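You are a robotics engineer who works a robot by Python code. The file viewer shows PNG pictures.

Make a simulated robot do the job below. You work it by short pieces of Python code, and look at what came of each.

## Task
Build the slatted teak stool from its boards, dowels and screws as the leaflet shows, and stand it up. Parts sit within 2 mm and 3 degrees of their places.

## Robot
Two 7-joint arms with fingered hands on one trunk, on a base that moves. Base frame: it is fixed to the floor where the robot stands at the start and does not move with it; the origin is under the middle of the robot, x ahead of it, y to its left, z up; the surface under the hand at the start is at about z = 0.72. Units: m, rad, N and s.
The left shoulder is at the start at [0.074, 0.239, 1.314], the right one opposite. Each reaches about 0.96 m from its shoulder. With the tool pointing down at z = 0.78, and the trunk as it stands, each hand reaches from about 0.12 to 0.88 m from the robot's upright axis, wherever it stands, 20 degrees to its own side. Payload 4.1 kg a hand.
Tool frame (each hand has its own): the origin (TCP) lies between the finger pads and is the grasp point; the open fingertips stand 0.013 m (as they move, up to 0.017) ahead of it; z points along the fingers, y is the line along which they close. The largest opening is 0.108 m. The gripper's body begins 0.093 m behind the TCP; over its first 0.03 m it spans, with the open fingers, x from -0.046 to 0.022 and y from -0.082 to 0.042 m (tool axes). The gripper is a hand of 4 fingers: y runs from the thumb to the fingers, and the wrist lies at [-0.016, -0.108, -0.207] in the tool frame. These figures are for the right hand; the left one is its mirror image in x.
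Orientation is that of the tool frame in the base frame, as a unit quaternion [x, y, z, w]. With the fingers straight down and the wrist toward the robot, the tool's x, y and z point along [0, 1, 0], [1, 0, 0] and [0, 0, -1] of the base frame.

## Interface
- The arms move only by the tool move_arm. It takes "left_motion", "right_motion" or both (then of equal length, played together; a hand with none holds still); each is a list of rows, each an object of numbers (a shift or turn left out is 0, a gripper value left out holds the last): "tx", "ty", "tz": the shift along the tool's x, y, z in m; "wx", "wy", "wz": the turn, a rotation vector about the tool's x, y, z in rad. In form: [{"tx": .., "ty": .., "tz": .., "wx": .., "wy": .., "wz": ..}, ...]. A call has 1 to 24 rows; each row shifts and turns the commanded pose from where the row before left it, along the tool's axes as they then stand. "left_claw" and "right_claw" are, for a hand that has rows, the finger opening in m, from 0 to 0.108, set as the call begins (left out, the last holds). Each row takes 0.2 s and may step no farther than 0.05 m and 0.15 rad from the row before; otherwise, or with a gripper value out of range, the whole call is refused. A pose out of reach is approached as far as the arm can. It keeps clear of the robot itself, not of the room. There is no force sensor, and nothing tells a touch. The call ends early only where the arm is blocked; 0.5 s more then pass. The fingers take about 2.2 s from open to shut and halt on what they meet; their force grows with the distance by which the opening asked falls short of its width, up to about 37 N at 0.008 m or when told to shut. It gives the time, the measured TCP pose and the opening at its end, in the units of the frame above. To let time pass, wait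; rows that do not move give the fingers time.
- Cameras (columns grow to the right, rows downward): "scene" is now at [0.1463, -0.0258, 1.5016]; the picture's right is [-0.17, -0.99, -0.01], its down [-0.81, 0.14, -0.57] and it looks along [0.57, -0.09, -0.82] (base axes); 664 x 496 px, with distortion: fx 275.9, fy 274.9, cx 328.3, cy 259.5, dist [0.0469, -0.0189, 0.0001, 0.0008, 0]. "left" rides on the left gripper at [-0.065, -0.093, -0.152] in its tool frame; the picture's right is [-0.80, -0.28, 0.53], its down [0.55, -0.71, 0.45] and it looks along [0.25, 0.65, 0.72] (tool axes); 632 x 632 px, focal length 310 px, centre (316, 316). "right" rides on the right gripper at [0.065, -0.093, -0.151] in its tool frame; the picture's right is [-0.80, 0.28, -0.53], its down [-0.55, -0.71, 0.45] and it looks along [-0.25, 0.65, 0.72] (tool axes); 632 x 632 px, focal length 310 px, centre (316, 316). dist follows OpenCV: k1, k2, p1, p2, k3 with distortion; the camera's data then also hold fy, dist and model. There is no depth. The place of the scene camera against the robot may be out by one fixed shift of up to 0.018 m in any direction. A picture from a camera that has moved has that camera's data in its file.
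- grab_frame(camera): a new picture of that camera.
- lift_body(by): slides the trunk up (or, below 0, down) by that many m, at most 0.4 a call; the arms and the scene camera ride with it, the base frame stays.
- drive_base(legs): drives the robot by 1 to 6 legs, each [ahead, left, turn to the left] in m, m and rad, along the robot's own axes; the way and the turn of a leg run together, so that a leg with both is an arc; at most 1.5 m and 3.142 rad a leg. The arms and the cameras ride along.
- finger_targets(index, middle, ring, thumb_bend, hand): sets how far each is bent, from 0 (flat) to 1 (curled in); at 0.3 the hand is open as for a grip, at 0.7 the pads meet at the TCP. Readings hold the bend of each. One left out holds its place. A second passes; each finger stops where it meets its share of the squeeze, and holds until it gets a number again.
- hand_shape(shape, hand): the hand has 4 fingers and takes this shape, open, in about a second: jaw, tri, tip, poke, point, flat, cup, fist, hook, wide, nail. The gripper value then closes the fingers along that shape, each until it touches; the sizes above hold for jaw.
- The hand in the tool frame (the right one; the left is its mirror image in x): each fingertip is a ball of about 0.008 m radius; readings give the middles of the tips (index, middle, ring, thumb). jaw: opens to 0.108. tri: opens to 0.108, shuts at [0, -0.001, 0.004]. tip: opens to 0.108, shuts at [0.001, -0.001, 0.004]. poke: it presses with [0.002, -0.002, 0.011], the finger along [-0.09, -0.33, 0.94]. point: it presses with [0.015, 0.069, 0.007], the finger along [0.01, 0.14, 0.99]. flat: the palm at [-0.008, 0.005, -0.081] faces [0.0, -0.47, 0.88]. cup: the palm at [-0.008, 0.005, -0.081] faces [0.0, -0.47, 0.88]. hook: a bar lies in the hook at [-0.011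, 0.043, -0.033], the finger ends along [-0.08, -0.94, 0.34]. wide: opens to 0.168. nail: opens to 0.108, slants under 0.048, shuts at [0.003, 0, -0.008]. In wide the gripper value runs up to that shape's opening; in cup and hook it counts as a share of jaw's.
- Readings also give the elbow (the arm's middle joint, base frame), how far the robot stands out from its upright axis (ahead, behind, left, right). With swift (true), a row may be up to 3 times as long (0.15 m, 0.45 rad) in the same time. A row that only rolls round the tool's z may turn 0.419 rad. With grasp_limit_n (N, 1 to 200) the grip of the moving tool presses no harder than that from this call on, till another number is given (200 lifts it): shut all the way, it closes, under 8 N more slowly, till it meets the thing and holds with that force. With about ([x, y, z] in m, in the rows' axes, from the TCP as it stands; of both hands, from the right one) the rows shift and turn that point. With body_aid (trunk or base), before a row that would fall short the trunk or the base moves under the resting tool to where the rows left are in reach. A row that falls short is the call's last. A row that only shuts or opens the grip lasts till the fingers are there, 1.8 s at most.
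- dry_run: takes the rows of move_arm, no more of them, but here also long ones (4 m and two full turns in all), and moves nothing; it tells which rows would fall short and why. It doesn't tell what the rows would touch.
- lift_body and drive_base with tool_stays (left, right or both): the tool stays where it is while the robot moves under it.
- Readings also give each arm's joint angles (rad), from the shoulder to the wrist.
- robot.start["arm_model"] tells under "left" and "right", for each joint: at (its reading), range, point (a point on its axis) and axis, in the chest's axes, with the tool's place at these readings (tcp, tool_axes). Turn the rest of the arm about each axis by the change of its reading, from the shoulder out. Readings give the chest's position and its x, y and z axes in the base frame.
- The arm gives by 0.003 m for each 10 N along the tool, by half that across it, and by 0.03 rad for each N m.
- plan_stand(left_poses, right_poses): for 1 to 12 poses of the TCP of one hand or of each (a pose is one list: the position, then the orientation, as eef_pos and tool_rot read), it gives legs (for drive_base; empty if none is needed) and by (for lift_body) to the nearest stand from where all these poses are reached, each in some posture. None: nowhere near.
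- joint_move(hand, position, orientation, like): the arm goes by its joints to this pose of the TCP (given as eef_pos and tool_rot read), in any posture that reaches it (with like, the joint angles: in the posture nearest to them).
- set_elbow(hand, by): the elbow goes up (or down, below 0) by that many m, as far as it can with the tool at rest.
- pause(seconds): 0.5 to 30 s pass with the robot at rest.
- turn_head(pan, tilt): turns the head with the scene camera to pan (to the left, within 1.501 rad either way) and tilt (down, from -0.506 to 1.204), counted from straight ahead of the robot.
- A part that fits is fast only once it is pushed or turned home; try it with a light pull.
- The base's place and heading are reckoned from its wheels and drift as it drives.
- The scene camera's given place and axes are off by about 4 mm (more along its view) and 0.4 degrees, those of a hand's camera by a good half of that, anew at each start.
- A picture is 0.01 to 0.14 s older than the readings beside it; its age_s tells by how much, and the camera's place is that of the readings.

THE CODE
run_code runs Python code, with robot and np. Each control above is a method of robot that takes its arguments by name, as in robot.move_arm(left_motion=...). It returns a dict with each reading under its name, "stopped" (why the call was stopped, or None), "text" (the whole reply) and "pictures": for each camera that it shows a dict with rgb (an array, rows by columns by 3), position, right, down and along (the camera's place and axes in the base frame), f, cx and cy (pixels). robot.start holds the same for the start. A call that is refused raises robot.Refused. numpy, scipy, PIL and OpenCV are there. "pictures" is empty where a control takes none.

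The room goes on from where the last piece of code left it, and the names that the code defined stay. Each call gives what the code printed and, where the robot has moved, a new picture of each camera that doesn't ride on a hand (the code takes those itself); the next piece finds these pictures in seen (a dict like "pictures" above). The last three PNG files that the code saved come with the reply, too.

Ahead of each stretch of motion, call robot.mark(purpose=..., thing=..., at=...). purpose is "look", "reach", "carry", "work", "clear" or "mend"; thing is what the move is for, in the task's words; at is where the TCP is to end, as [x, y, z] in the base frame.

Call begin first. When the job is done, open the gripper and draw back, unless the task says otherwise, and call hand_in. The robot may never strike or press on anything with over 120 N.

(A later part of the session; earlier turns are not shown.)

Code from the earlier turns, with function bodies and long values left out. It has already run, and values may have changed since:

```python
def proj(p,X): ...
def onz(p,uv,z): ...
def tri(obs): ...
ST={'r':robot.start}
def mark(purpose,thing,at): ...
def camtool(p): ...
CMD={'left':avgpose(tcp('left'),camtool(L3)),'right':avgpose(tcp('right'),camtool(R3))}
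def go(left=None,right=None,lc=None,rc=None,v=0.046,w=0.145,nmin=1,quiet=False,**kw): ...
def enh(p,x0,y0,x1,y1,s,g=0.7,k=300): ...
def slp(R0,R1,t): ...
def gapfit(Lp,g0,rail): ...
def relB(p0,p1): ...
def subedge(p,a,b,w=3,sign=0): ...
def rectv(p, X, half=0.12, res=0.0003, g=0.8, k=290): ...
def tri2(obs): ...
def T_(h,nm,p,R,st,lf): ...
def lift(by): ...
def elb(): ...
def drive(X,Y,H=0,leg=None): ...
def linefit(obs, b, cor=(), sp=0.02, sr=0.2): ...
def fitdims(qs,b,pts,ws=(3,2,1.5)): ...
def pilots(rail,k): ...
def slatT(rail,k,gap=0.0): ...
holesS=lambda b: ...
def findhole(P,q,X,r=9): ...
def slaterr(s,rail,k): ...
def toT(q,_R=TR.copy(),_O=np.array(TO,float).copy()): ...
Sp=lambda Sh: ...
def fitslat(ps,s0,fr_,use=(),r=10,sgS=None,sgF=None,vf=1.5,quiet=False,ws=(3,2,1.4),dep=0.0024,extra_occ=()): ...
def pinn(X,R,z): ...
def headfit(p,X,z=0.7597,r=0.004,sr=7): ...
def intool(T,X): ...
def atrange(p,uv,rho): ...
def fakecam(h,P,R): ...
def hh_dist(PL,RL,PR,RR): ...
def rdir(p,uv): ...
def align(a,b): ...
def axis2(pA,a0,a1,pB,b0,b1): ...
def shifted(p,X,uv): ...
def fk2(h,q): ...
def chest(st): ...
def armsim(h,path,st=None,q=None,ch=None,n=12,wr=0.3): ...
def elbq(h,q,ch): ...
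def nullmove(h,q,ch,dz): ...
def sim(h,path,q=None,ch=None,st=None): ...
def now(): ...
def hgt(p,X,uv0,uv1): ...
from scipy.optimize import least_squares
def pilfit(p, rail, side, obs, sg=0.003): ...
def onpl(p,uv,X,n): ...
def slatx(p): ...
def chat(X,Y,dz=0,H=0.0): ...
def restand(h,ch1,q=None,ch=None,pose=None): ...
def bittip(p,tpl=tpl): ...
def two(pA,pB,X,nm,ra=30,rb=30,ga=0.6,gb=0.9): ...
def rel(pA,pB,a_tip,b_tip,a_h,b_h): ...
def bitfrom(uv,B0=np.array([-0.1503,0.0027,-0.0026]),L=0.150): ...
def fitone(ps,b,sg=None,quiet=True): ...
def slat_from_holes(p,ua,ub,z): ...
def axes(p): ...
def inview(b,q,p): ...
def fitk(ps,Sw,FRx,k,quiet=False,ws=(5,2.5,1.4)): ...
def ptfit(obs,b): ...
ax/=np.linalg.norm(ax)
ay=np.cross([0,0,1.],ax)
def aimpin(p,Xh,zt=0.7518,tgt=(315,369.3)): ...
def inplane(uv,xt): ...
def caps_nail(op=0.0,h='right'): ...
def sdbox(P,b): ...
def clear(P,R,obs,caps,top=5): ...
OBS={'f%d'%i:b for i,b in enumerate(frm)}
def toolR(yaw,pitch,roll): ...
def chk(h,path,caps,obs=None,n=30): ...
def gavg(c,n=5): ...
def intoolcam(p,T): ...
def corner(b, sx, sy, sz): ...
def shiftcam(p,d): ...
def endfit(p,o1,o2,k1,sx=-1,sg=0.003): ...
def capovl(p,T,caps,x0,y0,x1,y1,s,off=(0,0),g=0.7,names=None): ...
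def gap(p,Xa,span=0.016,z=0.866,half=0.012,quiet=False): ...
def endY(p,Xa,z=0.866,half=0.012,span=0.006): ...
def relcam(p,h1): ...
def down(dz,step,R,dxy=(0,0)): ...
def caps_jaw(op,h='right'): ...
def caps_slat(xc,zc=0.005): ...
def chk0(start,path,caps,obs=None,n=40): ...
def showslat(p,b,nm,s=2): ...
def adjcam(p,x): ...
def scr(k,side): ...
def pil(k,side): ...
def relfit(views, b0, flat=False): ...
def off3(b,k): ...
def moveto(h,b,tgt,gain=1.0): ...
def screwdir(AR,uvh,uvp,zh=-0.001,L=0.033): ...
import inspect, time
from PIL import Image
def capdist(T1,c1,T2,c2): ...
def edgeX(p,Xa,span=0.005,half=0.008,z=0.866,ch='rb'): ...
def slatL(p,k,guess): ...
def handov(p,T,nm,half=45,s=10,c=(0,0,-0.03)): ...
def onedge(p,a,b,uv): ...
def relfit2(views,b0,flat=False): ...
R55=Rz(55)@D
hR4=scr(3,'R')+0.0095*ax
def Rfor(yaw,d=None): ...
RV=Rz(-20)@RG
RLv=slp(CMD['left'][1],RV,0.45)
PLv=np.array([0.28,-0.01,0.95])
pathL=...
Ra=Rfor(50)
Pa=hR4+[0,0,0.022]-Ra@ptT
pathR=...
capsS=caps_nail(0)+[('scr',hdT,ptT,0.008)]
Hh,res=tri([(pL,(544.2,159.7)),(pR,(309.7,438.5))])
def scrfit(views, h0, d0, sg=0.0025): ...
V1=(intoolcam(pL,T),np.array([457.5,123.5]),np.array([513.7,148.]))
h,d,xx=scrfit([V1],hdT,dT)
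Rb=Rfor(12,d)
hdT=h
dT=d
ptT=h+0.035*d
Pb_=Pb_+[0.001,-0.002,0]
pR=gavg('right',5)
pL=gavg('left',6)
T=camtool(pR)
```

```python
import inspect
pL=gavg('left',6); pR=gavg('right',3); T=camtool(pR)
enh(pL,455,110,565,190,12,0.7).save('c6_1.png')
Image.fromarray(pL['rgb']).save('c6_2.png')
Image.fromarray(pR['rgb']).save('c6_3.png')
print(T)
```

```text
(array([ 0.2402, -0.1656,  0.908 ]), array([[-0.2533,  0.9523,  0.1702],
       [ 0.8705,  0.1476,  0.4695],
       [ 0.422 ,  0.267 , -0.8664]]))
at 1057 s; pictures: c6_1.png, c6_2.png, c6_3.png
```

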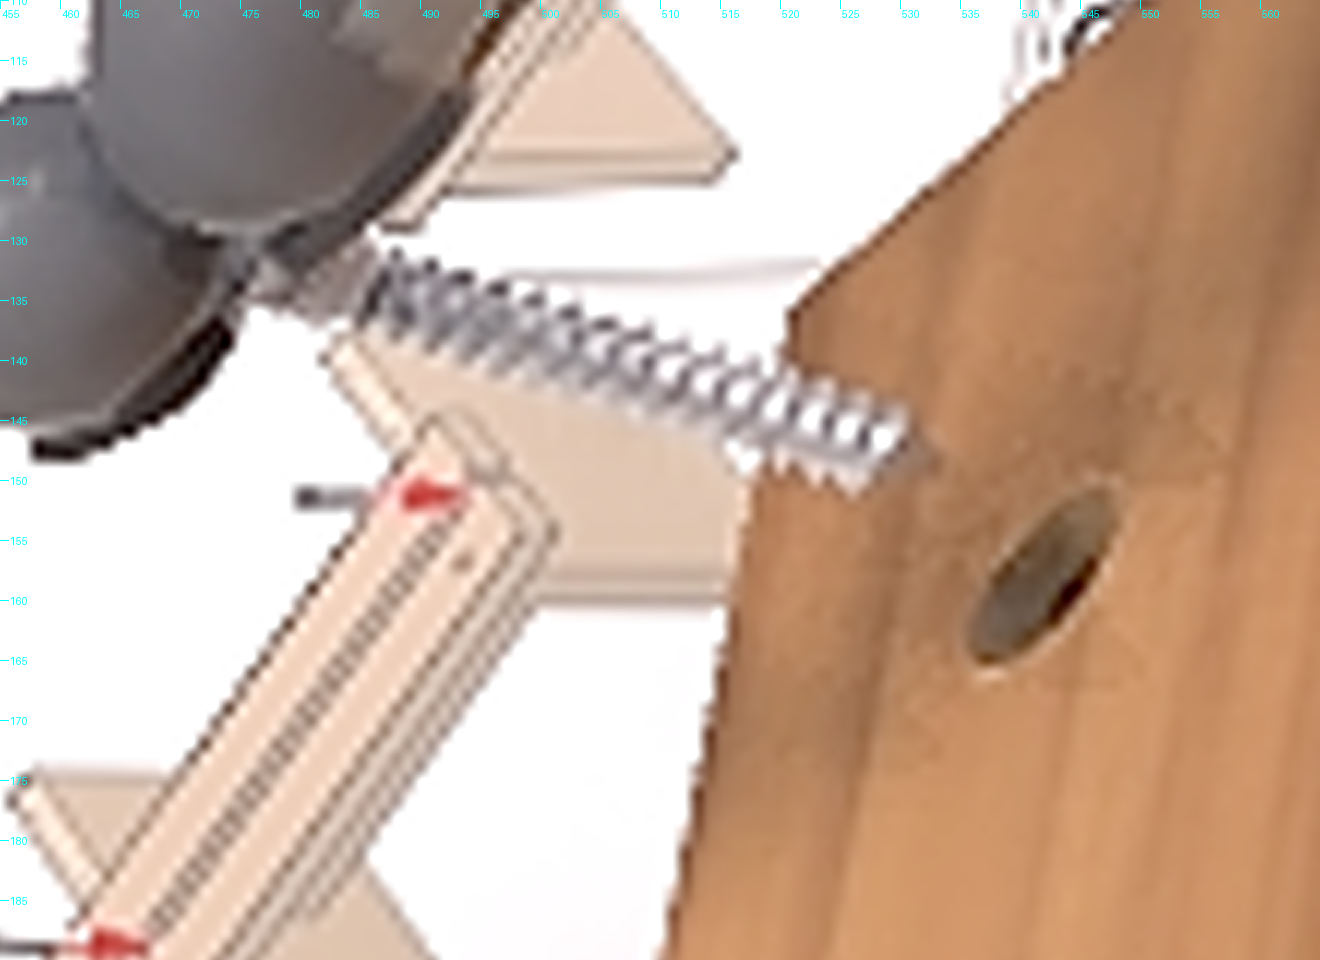

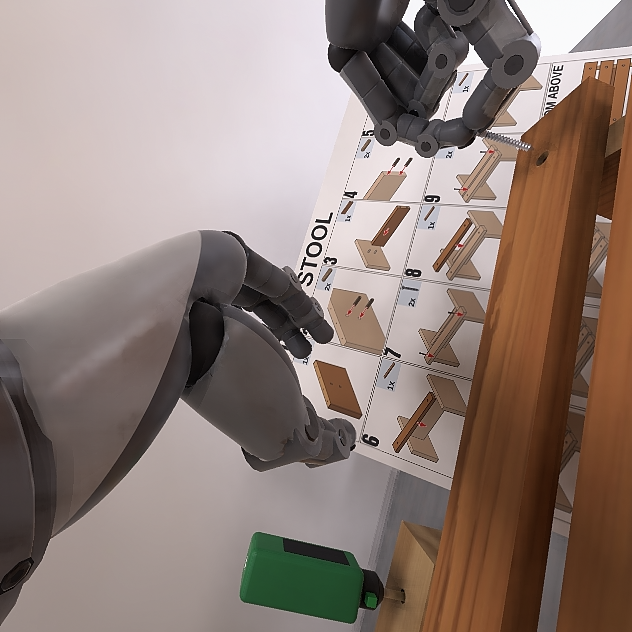

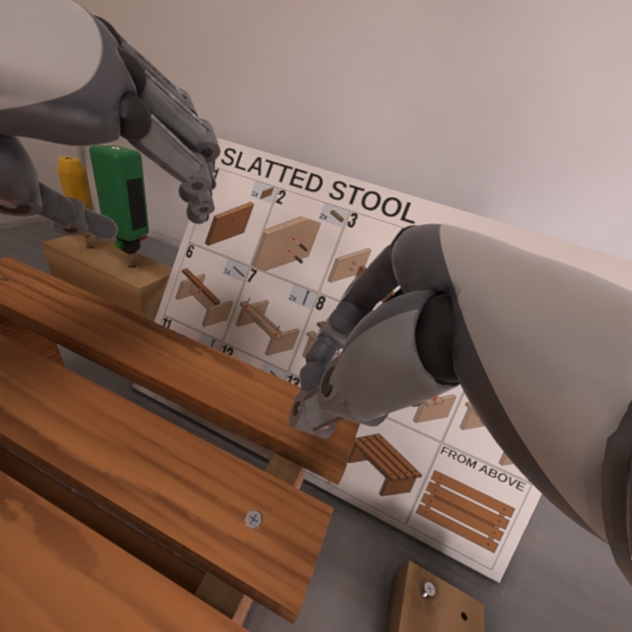

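```python
V2=(intoolcam(pL,T),np.array([476.5,131.0]),np.array([533.3,148.7]))
h,d,x=scrfit([V1,V2],hdT,dT)
print('h',h,'d',d,'world dir',T[1]@d,'point world',T[0]+T[1]@(h+0.035*d))
uvH=np.array([541.9,157.9])
H=onz(pL,uvH,0.866); print('hole by left cam',H)
# camera shift in tool frame for V2
sh=x[8:11]+x[11:14]; print('shift world',T[1]@sh)
q=shiftcam(pL,T[1]@sh); print('hole w/ shift',onz(q,uvH,0.866), 'check pt',proj(q,T[0]+T[1]@(h+0.035*d)))
print(pL['position'])
print('scr(2,R) by right cam',headfit(pR,scr(2,'R'),z=0.866,sr=12), scr(2,'R'), scr(3,'R'),ax,ay)
```

```text
res [ 0.5  1.1 -0.6 -1.2  0.8 -0.4 -0.5  0.6] shift [-0.4  0.  -1.7  0.   0.2  1.8 -1.8  0.8  0.4] sd dir deg [1.  0.5]
h [ 0.0002  0.0008 -0.0011] d [-0.485  -0.2821  0.8278] world dir [-0.0049 -0.0752 -0.9972] point world [ 0.2405 -0.1685  0.8744]
hole by left cam [ 0.2443 -0.1706  0.866 ]
shift world [ 0.0018 -0.0003 -0.0024]
hole w/ shift [ 0.243  -0.1679  0.866 ] check pt [533.063  148.9865]
[ 0.0927 -0.0184  0.9835]
scr(2,R) by right cam (array([ 0.177 , -0.1697,  0.866 ]), array([253.139 , 518.4739]), np.float32(0.24782693)) [ 0.1761 -0.1665  0.8659] [ 0.234  -0.1643  0.866 ] [ 0.9994  0.0333 -0.0031] [-0.0333  0.9994  0.    ]
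at 1057 s; pictures: none, as the robot has not moved
```

```python
hdT=h; dT=d; ptT=hdT+0.035*dT
Q=align(T[1]@dT,np.array([0,0,-1.]))
Rn=Q@CMD['right'][1]
pt_now=T[0]+T[1]@ptT; tgt=np.array([0.243,-0.1679,0.869])
Pn_act=tgt-(Q@T[1])@ptT
Pn=CMD['right'][0]+(Pn_act-T[0]); print(Pn,Pn-CMD['right'][0])
mark('carry','screw',Pn)
go(right=[(Pn,Rn)],nmin=3)
import time; time.sleep(0.4)
pL=gavg('left',5); pR=gavg('right',2); T=camtool(pR); print(T[0], 'pt',T[0]+T[1]@ptT, T[1]@dT)
enh(pL,465,115,565,185,12,0.7).save('c6_4.png')
q=shiftcam(pL,[0.0018,-0.0003,-0.0024]); print(proj(q,T[0]+T[1]@hdT),proj(q,T[0]+T[1]@ptT))
```

```text
[ 0.2459 -0.1672  0.9018] [ 0.0024 -0.0019 -0.0053]
rows 3 t 1058.6
right tcp [ 0.243  -0.1687  0.9026] off(mm) [-2.9 -1.5  0.8] rot(mrad) [-1. -2.  4.] grip 0.0 q [ 0.24  0.6  -1.19  1.95 -0.49 -0.71  1.72]
[ 0.2422 -0.1686  0.9022] pt [ 0.2428 -0.169   0.8684] [ 0.0041 -0.0021 -1.    ]
[485.1046 132.3874] [538.9034 154.5155]
at 1059 s; pictures: scene, c6_4.png
```

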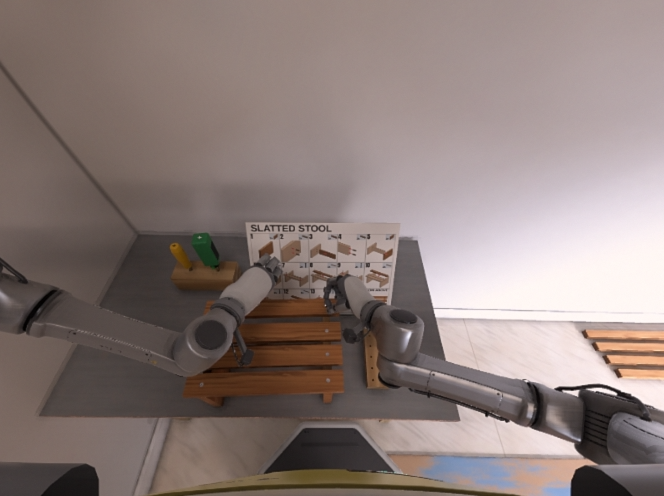

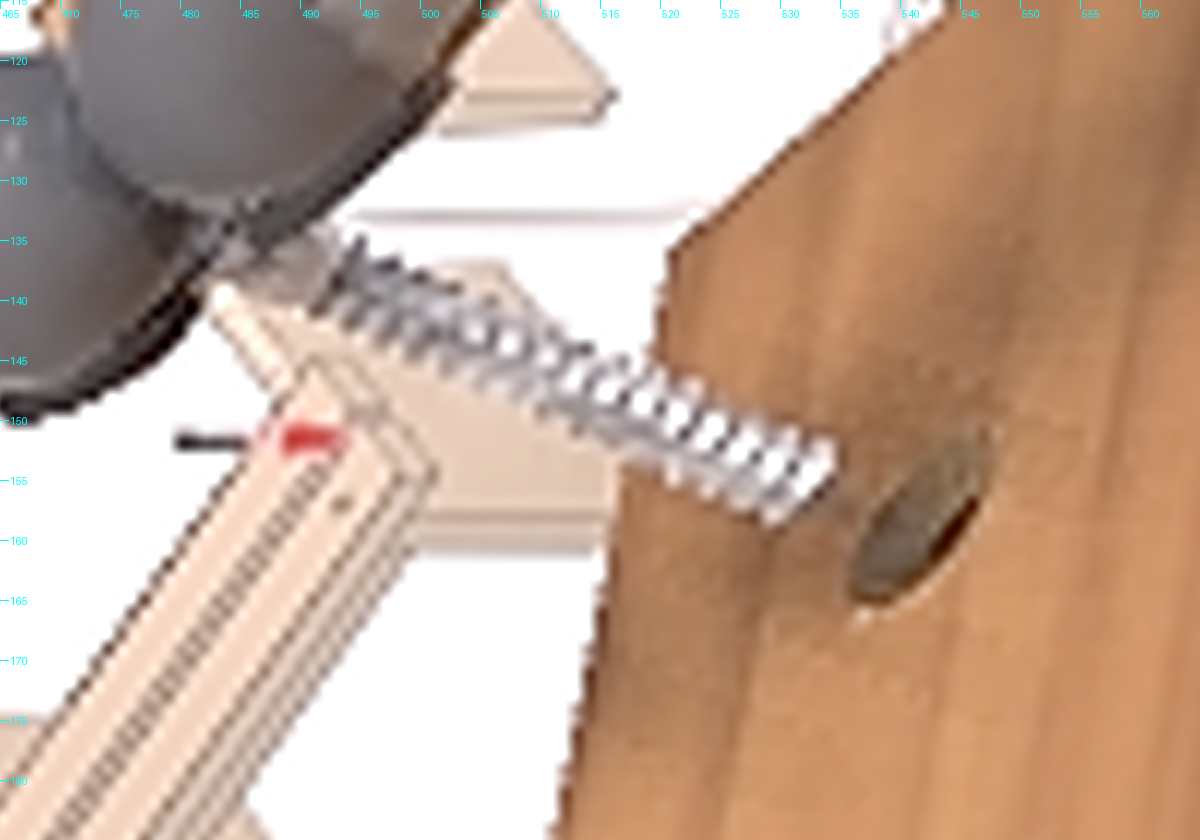

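```python
def rstep(dv,n=3,R=None):
    P,R0=CMD['right']; R=R0 if R is None else R
    go(right=[(P+np.array(dv),R)],nmin=n)
def rlook(nm):
    global pL,pR,T
    time.sleep(0.4); pL=gavg('left',4); pR=gavg('right',2); T=camtool(pR); print('T',T[0],'pt',T[0]+T[1]@ptT)
    enh(pL,465,115,565,185,12,0.7).save(nm)
    q=shiftcam(pL,[0.0018,-0.0003,-0.0024]); print('pred',proj(q,T[0]+T[1]@hdT),proj(q,T[0]+T[1]@ptT))
mark('work','screw',CMD['right'][0]+[0,0,-0.005])
rstep([0.0003,0.0003,-0.005],4); rlook('c6_5.png')
```

```text
rows 4 t 1059.9
right tcp [ 0.2439 -0.167   0.898 ] off(mm) [-2.3 -0.1  1.2] rot(mrad) [-1. -4.  3.] grip 0.0 q [ 0.23  0.59 -1.18  1.93 -0.5  -0.7   1.72]
T [ 0.2441 -0.1669  0.8974] pt [ 0.2448 -0.1673  0.8637]
pred [489.5748 140.4154] [542.5089 162.1901]
at 1060 s; pictures: scene, c6_5.png
```

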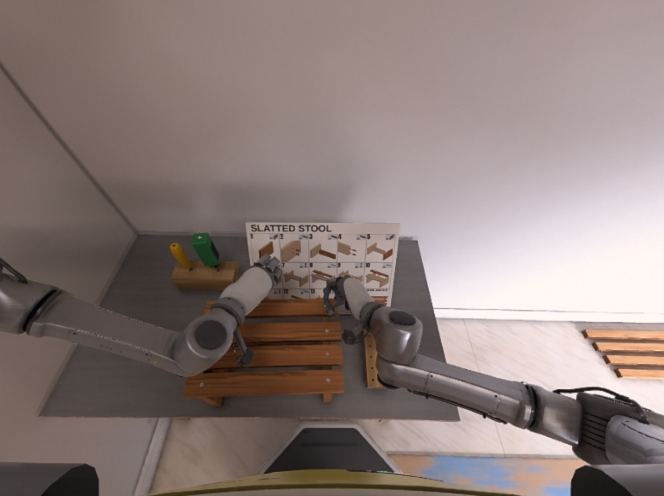

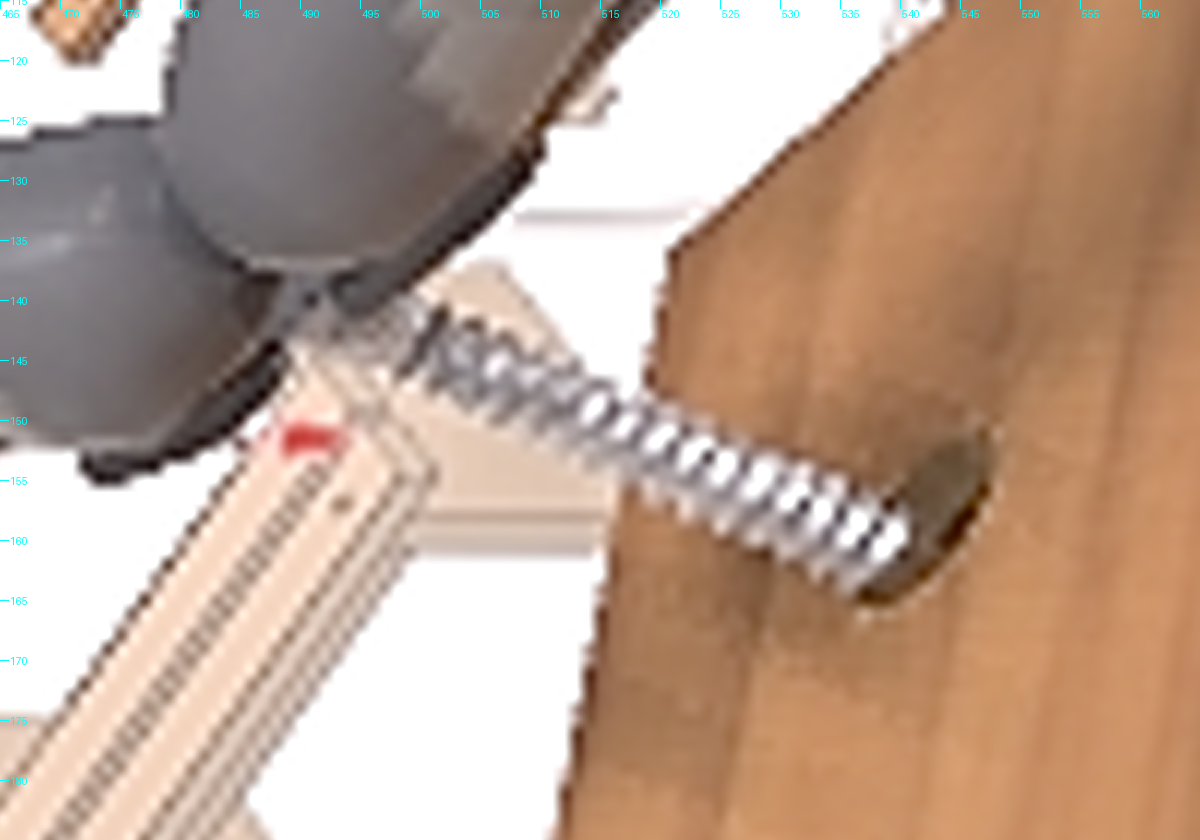

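```python
rstep([-0.0011,-0.0011,0.0004],2); rlook('c6_6.png')
```

```text
rows 2 t 1060.6
right tcp [ 0.2421 -0.1675  0.8992] off(mm) [-3.   0.5  2. ] rot(mrad) [-1. -3.  6.] grip 0.0 q [ 0.22  0.59 -1.18  1.93 -0.5  -0.7   1.72]
T [ 0.2416 -0.1677  0.8987] pt [ 0.2422 -0.1681  0.865 ]
pred [491.0194 135.2855] [544.7331 157.4938]
at 1061 s; pictures: scene, c6_6.png
```

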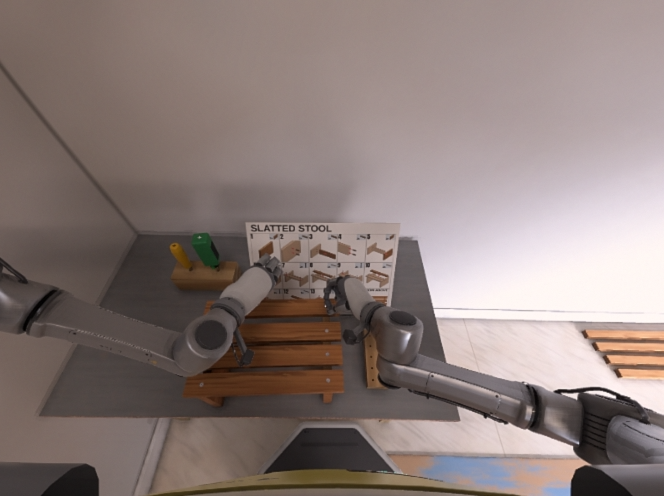

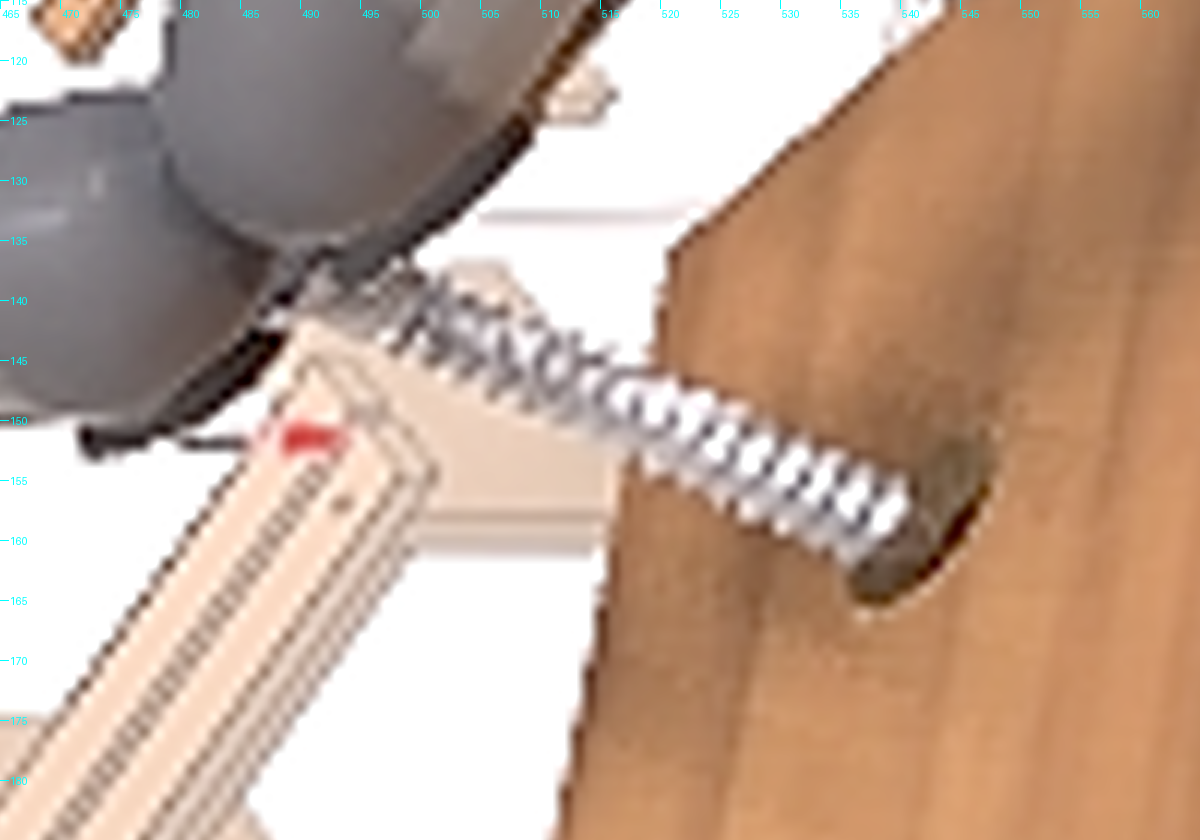

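```python
rstep([-0.0004,-0.0005,-0.0035],4); rlook('c6_7.png')
```

```text
rows 4 t 1061.9
right tcp [ 0.2426 -0.1698  0.8944] off(mm) [-2.1 -1.3  0.7] rot(mrad) [-1. -4.  3.] grip 0.0 q [ 0.23  0.6  -1.19  1.92 -0.52 -0.69  1.74]
T [ 0.2429 -0.1694  0.8943] pt [ 0.2436 -0.1698  0.8606]
pred [497.1009 137.0036] [550.0592 158.8721]
at 1062 s; pictures: scene, c6_7.png
```

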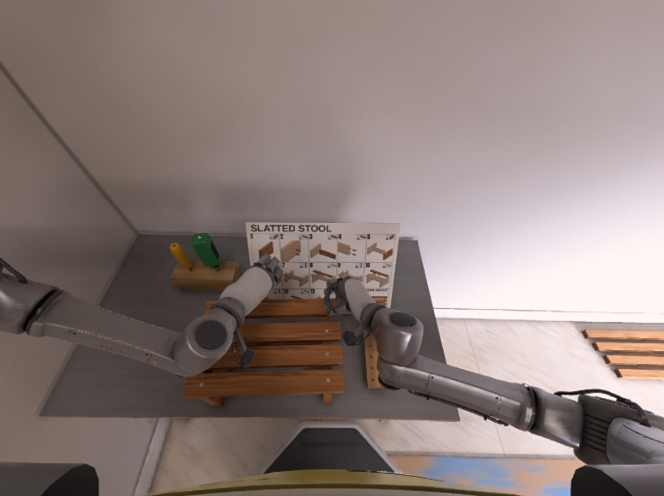

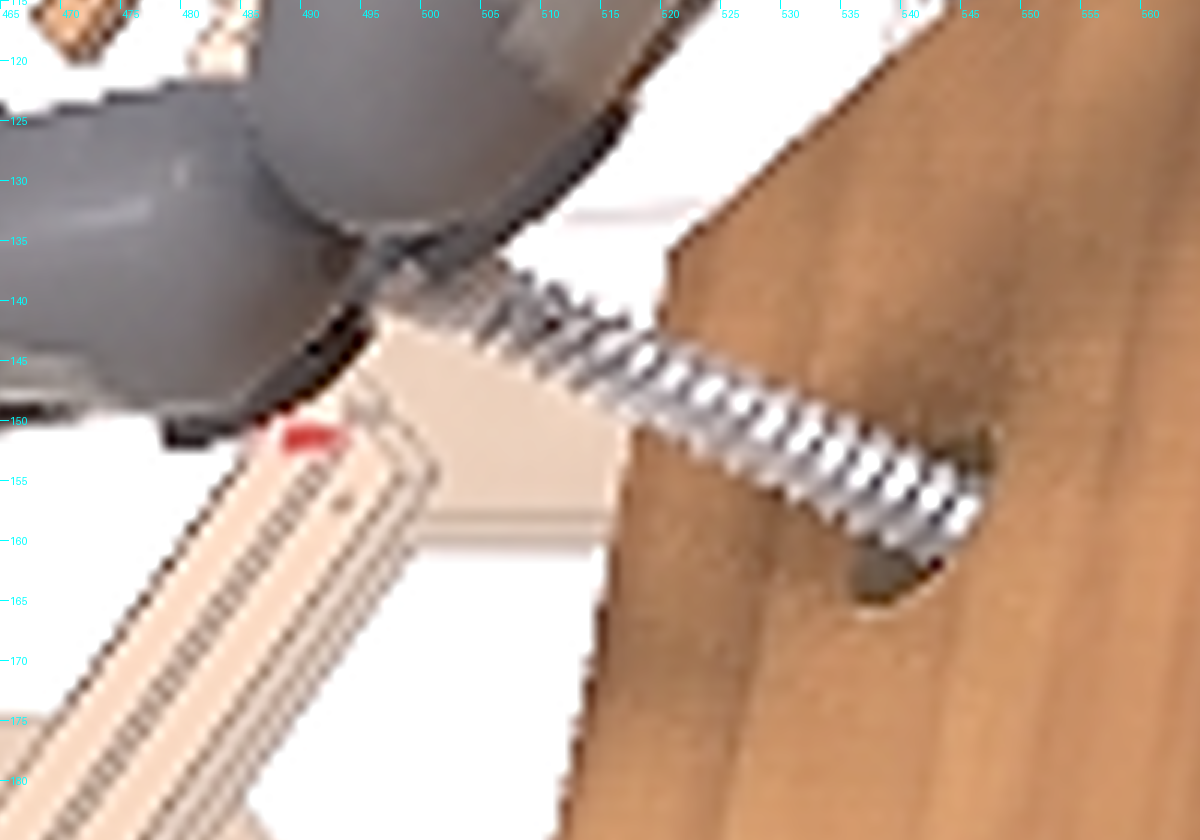

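```python
rstep([0,0.0003,-0.0085],6); rlook('c6_8.png'); Image.fromarray(pR['rgb']).resize((1264,1264),Image.LANCZOS).save('c6_9.png')
h2,_,_=headfit(pR,scr(2,'R'),z=0.866,sr=12); print(h2); gap(pR,h2+0.033*ax-0.022*ay,half=0.005,span=0.02)
slatL(pR,3,0.009)
```

```text
rows 6 t 1063.2
right tcp [ 0.2425 -0.1682  0.8872] off(mm) [-2.2 -0.   2. ] rot(mrad) [-1. -4.  3.] grip 0.0 q [ 0.22  0.58 -1.19  1.89 -0.53 -0.67  1.75]
T [ 0.2418 -0.168   0.8868] pt [ 0.2425 -0.1684  0.853 ]
pred [509.476  142.5317] [562.2795 164.4381]
[ 0.1767 -0.1697  0.866 ]
edges 2.0 10.6 gap 8.6 grad [-4.5  0.7]
w2 46.0 w3 46.3 front-front 8.0 back-back 8.3 endY -6.0 -6.0
at 1063 s; pictures: scene, c6_8.png, c6_9.png
```

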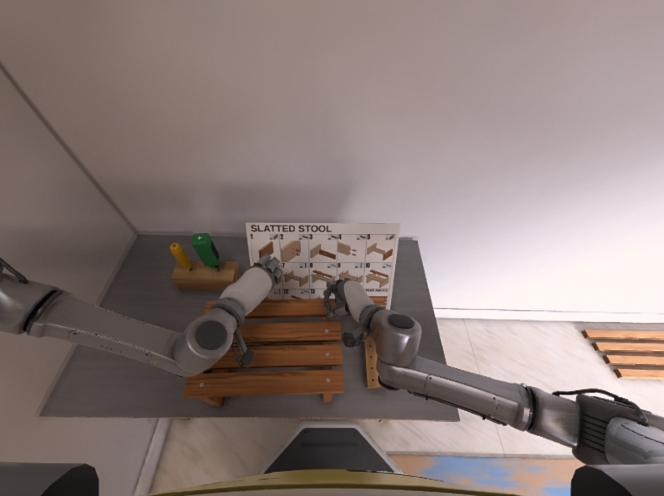

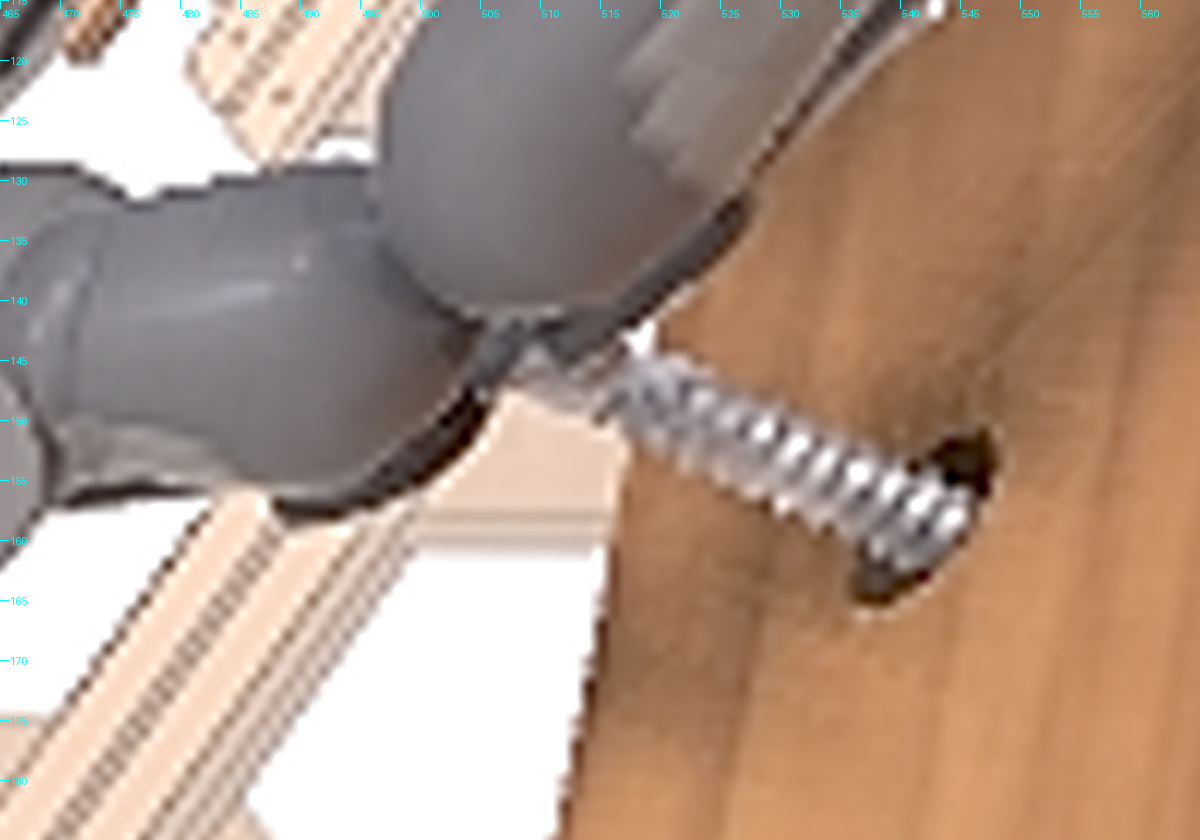

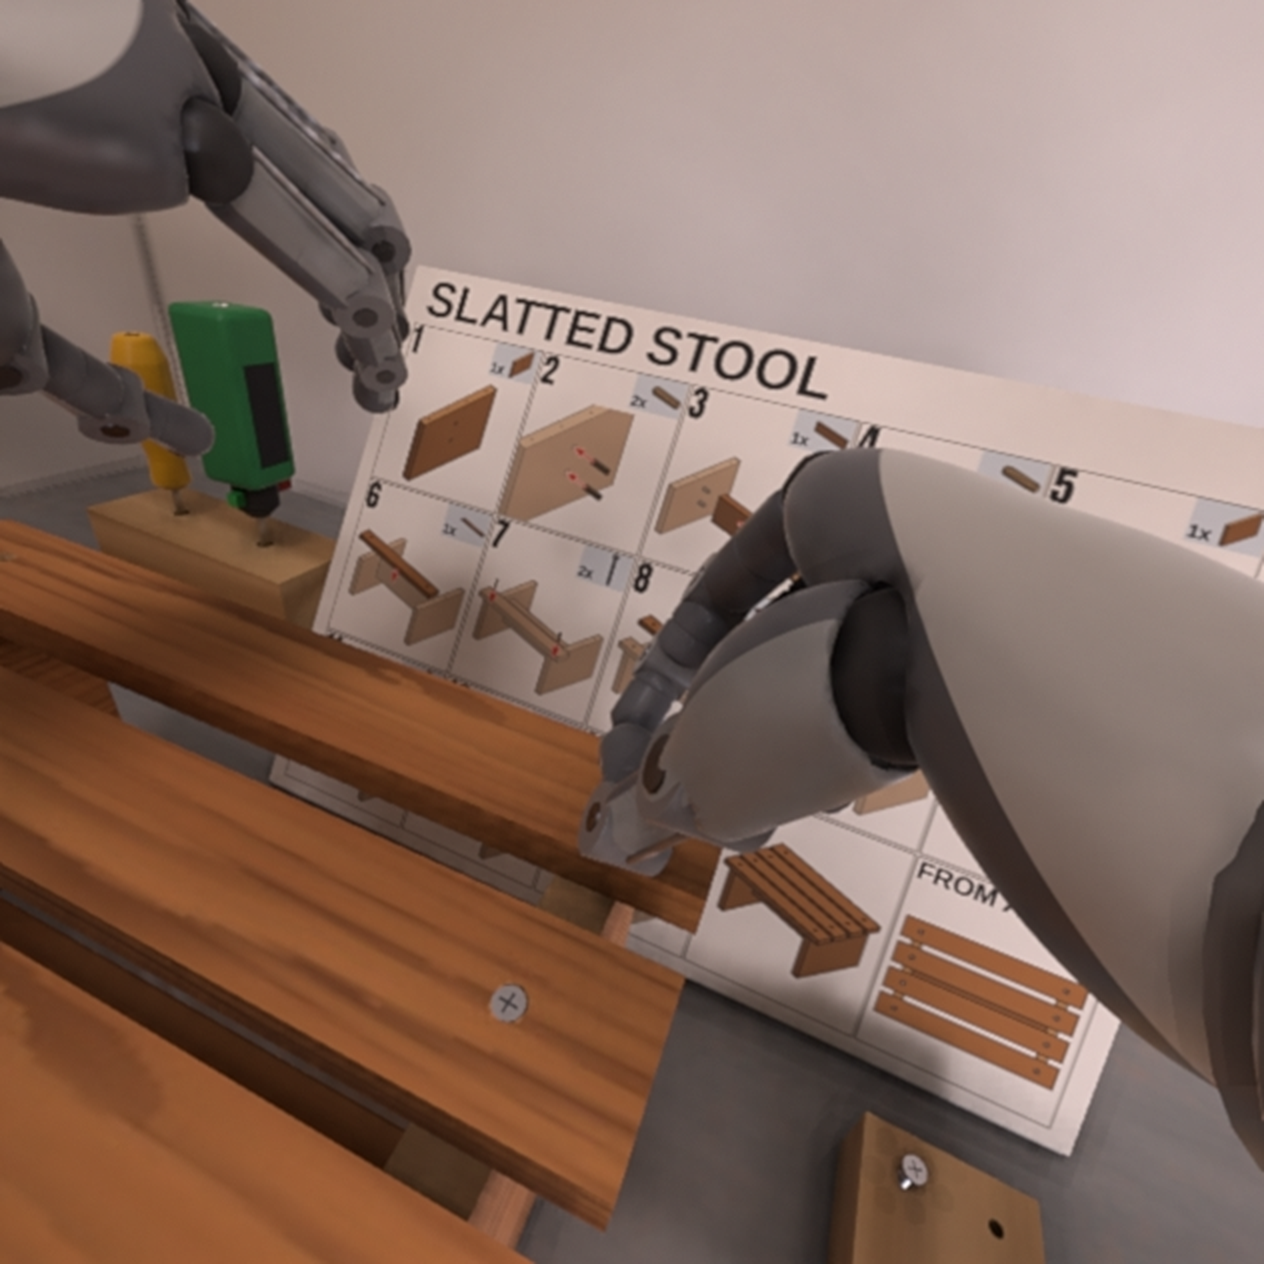

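```python
def slatR(p,guess,k=3,dys=(0.035,0.06,0.10)):
    hk,_,_=headfit(p,scr(k-1,'R'),z=0.866,sr=12); out=[]
    for dy in dys:
        A=hk+dy*ay
        e2f=edgeX(p,A-0.023*ax,span=0.003,ch='r'); e2b=edgeX(p,A+0.023*ax,span=0.003,ch='r'); e3f=edgeX(p,A+(0.035+guess)*ax,span=0.004,ch='r'); e3b=edgeX(p,A+(0.081+guess)*ax,span=0.005,half=0.006)
        sc=(46+e2b-e2f)/46
        print('dy',dy,'w2',round(46*sc,2),'w3',round(46+e3b-e3f,2),'front-front',round((58+guess*1000+e3f-e2f)/sc-58,2),'back-back',round((58+guess*1000+e3b-e2b)/sc-58,2))
    print('endY',endY(p,hk-0.0354*ay), endY(p,hk+(0.043+guess)*ax-0.0354*ay,half=0.004,z=0.858))
pR=gavg('right',5)
slatR(pR,0.009)
pL0=gavg('left',5)
def lmon(p,guess):
    # slat 4 edges seen by the resting left camera
    o=[]
    for y in (0.03,0.07):
        A=scr(3,'R')+y*ay+guess*ax
        o.append(round(guess*1000+edgeX(p,A+0.023*ax,span=0.007),2))
    return o
print(lmon(pL0,0.009), onz(pL0,np.array([520.7,136.0]),0.866))
```

```text
dy 0.035 w2 47.1 w3 46.85 front-front 9.49 back-back 9.24
dy 0.06 w2 47.15 w3 47.15 front-front 9.46 back-back 9.46
dy 0.1 w2 47.25 w3 47.2 front-front 9.17 back-back 9.13
endY -0.5 0.0
[np.float64(9.9), np.float64(10.1)] [ 0.2683 -0.2042  0.866 ]
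at 1063 s; pictures: none, as the robot has not moved
```

```python
mark('work','slat',CMD['right'][0]-0.0095*ax)
dv=-0.009*ax; dv[2]=-0.0007
rstep(dv,6); rlook('c6_10.png'); pR=gavg('right',5)
slatR(pR,0.003); print(lmon(pL,0.003))
```

```text
rows 6 t 1064.9
right tcp [ 0.2336 -0.1688  0.8861] off(mm) [-2.2 -0.3  1.6] rot(mrad) [-1. -3.  6.] grip 0.0 q [ 0.2   0.59 -1.19  1.9  -0.55 -0.67  1.75]
T [ 0.2338 -0.1686  0.8861] pt [ 0.2344 -0.1691  0.8523]
pred [522.1139 132.3265] [577.1069 155.3528]
dy 0.035 w2 47.3 w3 47.25 front-front 4.24 back-back 4.19
dy 0.06 w2 47.5 w3 47.0 front-front 4.41 back-back 3.93
dy 0.1 w2 47.55 w3 46.95 front-front 4.2 back-back 3.62
endY -0.8 0.2
[np.float64(4.65), np.float64(5.7)]
at 1065 s; pictures: scene, c6_10.png
```

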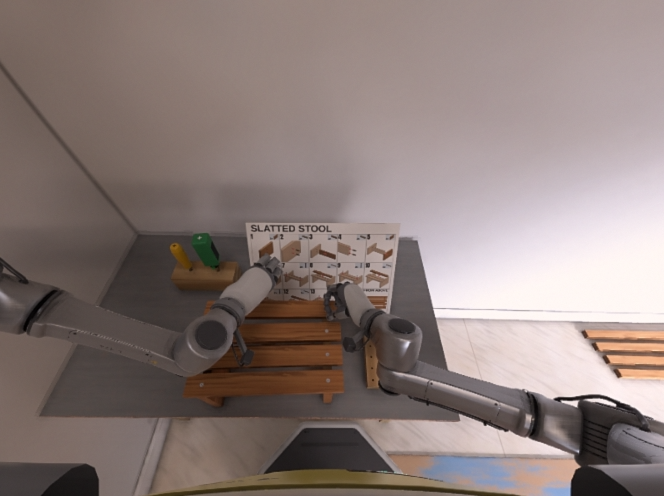

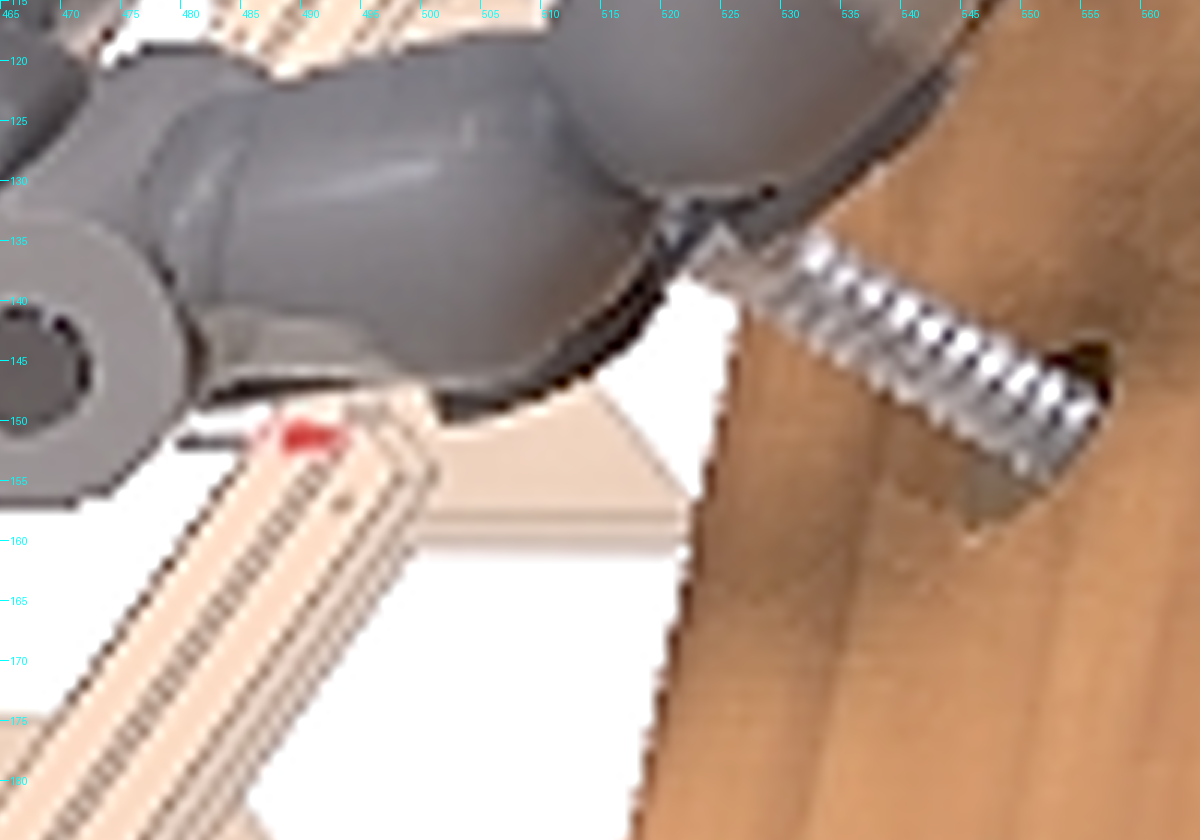

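```python
def lprof(p,guess,ys=(0.02,0.04,0.07,0.10,0.13,0.16,0.18),span=0.008):
    return np.array([round(guess*1000+edgeX(p,scr(3,'R')+y*ay+(guess+0.023)*ax,span=span),2) for y in ys])
a0=lprof(pL0,0.009); a1=lprof(pL,0.004); print(a0,a1,a0-a1)
for y in (0.02,0.07,0.13,0.18): print(y,proj(pL,scr(3,'R')+y*ay+0.023*ax))
slatL(pR,3,0.007)
Image.fromarray(pR['rgb']).resize((1264,1264),Image.LANCZOS).save('c6_11.png')
```

```text
[ 9.9  10.   10.1  10.2  10.05 10.   10.05] [4.5  4.85 5.65 6.4  6.95 7.65 8.1 ] [5.4  5.15 4.45 3.8  3.1  2.35 1.95]
0.02 [517.1446 208.2809]
0.07 [502.7421 283.3993]
0.13 [483.5542 383.4775]
0.18 [465.7088 476.5536]
w2 46.0 w3 49.65 front-front 6.0 back-back 9.65 endY -6.0 -0.7
at 1065 s; pictures: c6_11.png
```

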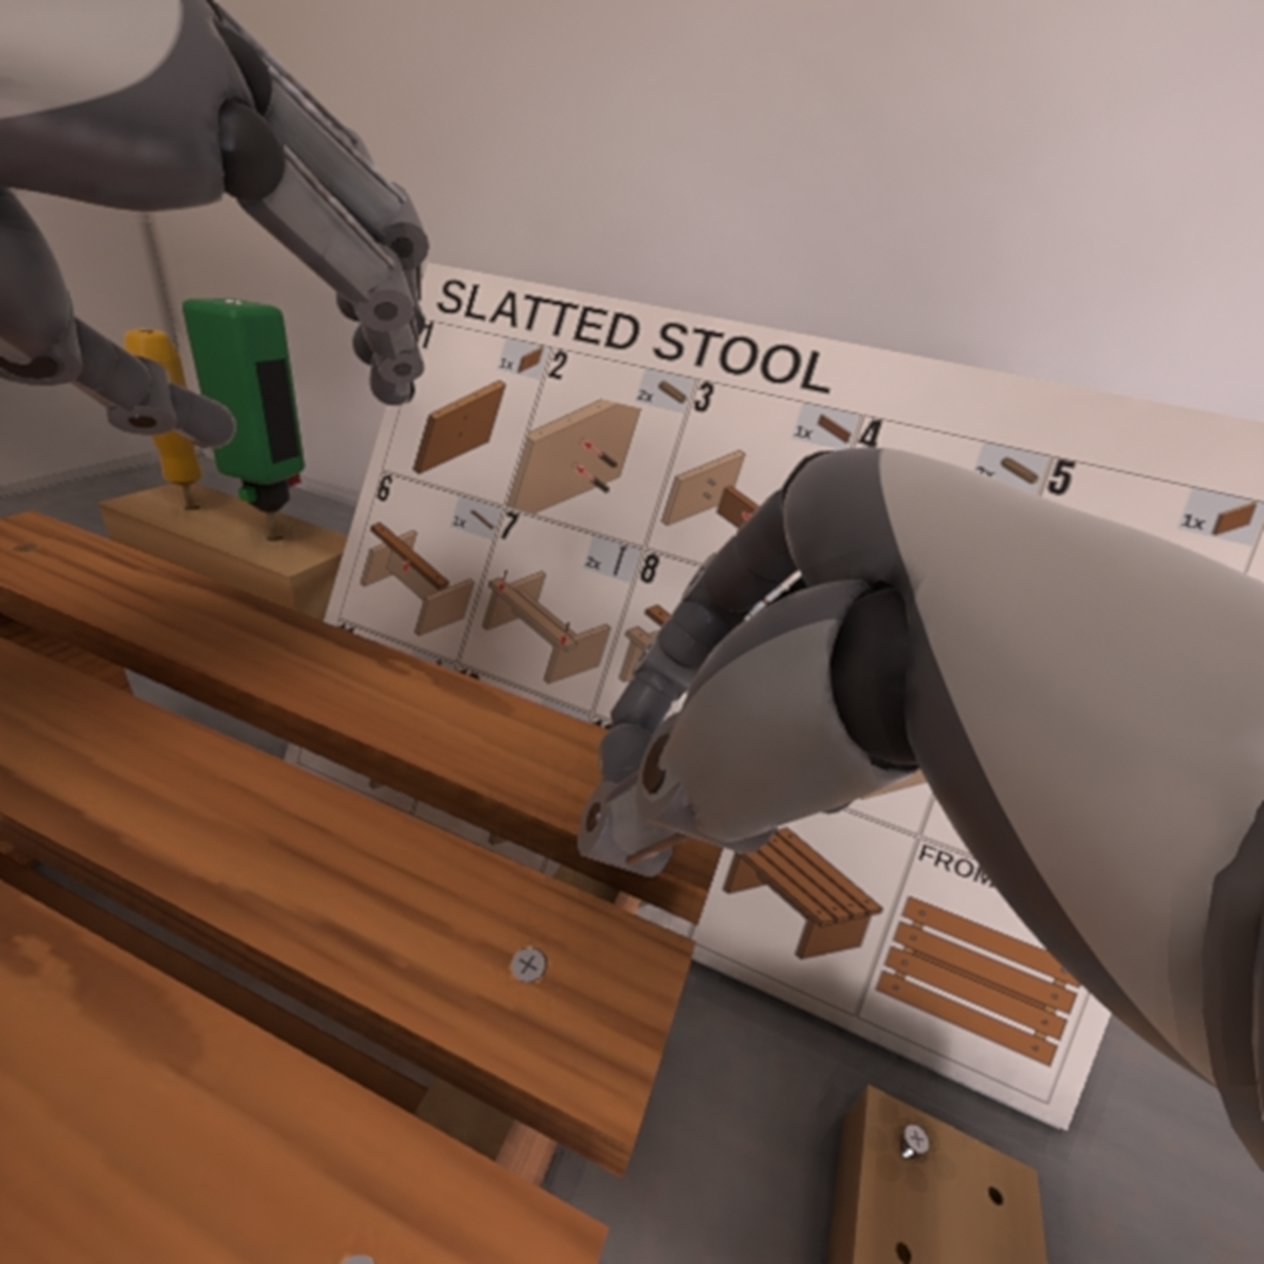

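```python
def lrel(p,guess,ys=(0.03,0.06,0.09,0.12,0.15)):
    for y in ys:
        A=scr(3,'R')+y*ay; g=guess if np.isscalar(guess) else guess[0]+(guess[1]-guess[0])*y/0.2792
        b4=g*1000+edgeX(p,A+(g+0.023)*ax,span=0.005); f4=g*1000+edgeX(p,A+(g-0.023)*ax,span=0.004,ch='r'); b3=edgeX(p,A+(-0.035)*ax,span=0.003,ch='r')
        print(y,'b4',round(b4,2),'f4',round(f4,2),'b3',b3,'w4',round(46+b4-f4,2),'gap-12',round(f4-b3,2),'b-b',round(b4-b3,2),np.round(proj(p,A-0.035*ax)))
lrel(pL0,(0.0098,0.0098)); lrel(pL,(0.004,0.0098))
Image.fromarray(pL['rgb'][0:632,380:632]).resize((504,1264),Image.LANCZOS).save('c6_12.png')
```

```text
0.03 b4 9.9 f4 10.0 b3 0.4 w4 45.9 gap-12 9.6 b-b 9.5 [620. 164.]
0.06 b4 10.05 f4 10.1 b3 -0.3 w4 45.95 gap-12 10.4 b-b 10.35 [611. 227.]
0.09 b4 10.2 f4 10.1 b3 0.8 w4 46.1 gap-12 9.3 b-b 9.4 [602. 295.]
0.12 b4 10.05 f4 10.1 b3 0.95 w4 45.95 gap-12 9.15 b-b 9.1 [593. 369.]
0.15 b4 10.05 f4 11.75 b3 0.8 w4 44.3 gap-12 10.95 b-b 9.25 [582. 450.]
0.03 b4 4.62 f4 4.67 b3 0.35 w4 45.95 gap-12 4.32 b-b 4.27 [620. 164.]
0.06 b4 5.35 f4 5.45 b3 2.7 w4 45.9 gap-12 2.75 b-b 2.65 [611. 227.]
0.09 b4 6.17 f4 6.12 b3 1.0 w4 46.05 gap-12 5.12 b-b 5.17 [603. 295.]
0.12 b4 6.74 f4 6.79 b3 1.1 w4 45.95 gap-12 5.69 b-b 5.64 [593. 370.]
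0.15 b4 7.42 f4 7.42 b3 0.75 w4 46.0 gap-12 6.67 b-b 6.67 [582. 451.]
at 1065 s; pictures: c6_12.png
```

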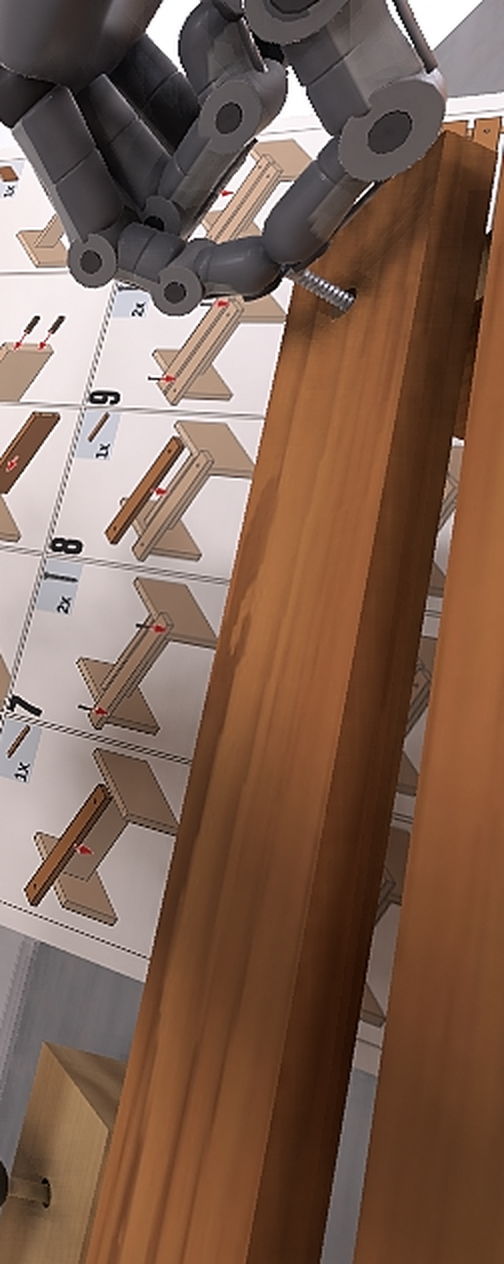

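```python
def lhole(p,g):
    ys=np.array([0.02,0.04,0.07,0.10,0.13,0.16,0.18]); a=np.array([(g+(0.0098-g)*y/0.2792)*1000+edgeX(p,scr(3,'R')+y*ay+(g+(0.0098-g)*y/0.2792+0.023)*ax,span=0.005) for y in ys]); c=np.polyfit(ys,a,1)
    print('at right hole',round(c[1],2),'(target .45) at left hole',round(c[1]+c[0]*0.2792,2),'res',np.round(a-np.polyval(c,ys),2))
lhole(pL,0.004)
dv=-0.003*ax; dv[2]=0
rstep(dv,4); rlook('c6_13.png'); lhole(pL,0.001)
```

```text
at right hole 4.03 (target .45) at left hole 10.35 res [-0.02 -0.05  0.04  0.09 -0.02 -0.03 -0.01]
rows 4 t 1065.9
right tcp [ 0.2293 -0.1684  0.8838] off(mm) [-3.4  0.2 -0.7] rot(mrad) [-1. -3.  6.] grip 0.0 q [ 0.19  0.59 -1.19  1.91 -0.56 -0.67  1.75]
T [ 0.2292 -0.1691  0.8841] pt [ 0.2298 -0.1695  0.8504]
pred [532.2226 127.1148] [588.3802 150.7999]
at right hole 0.43 (target .45) at left hole 10.41 res [-0.01 -0.05  0.03  0.1  -0.03 -0.05  0.01]
at 1066 s; pictures: scene, c6_13.png
```

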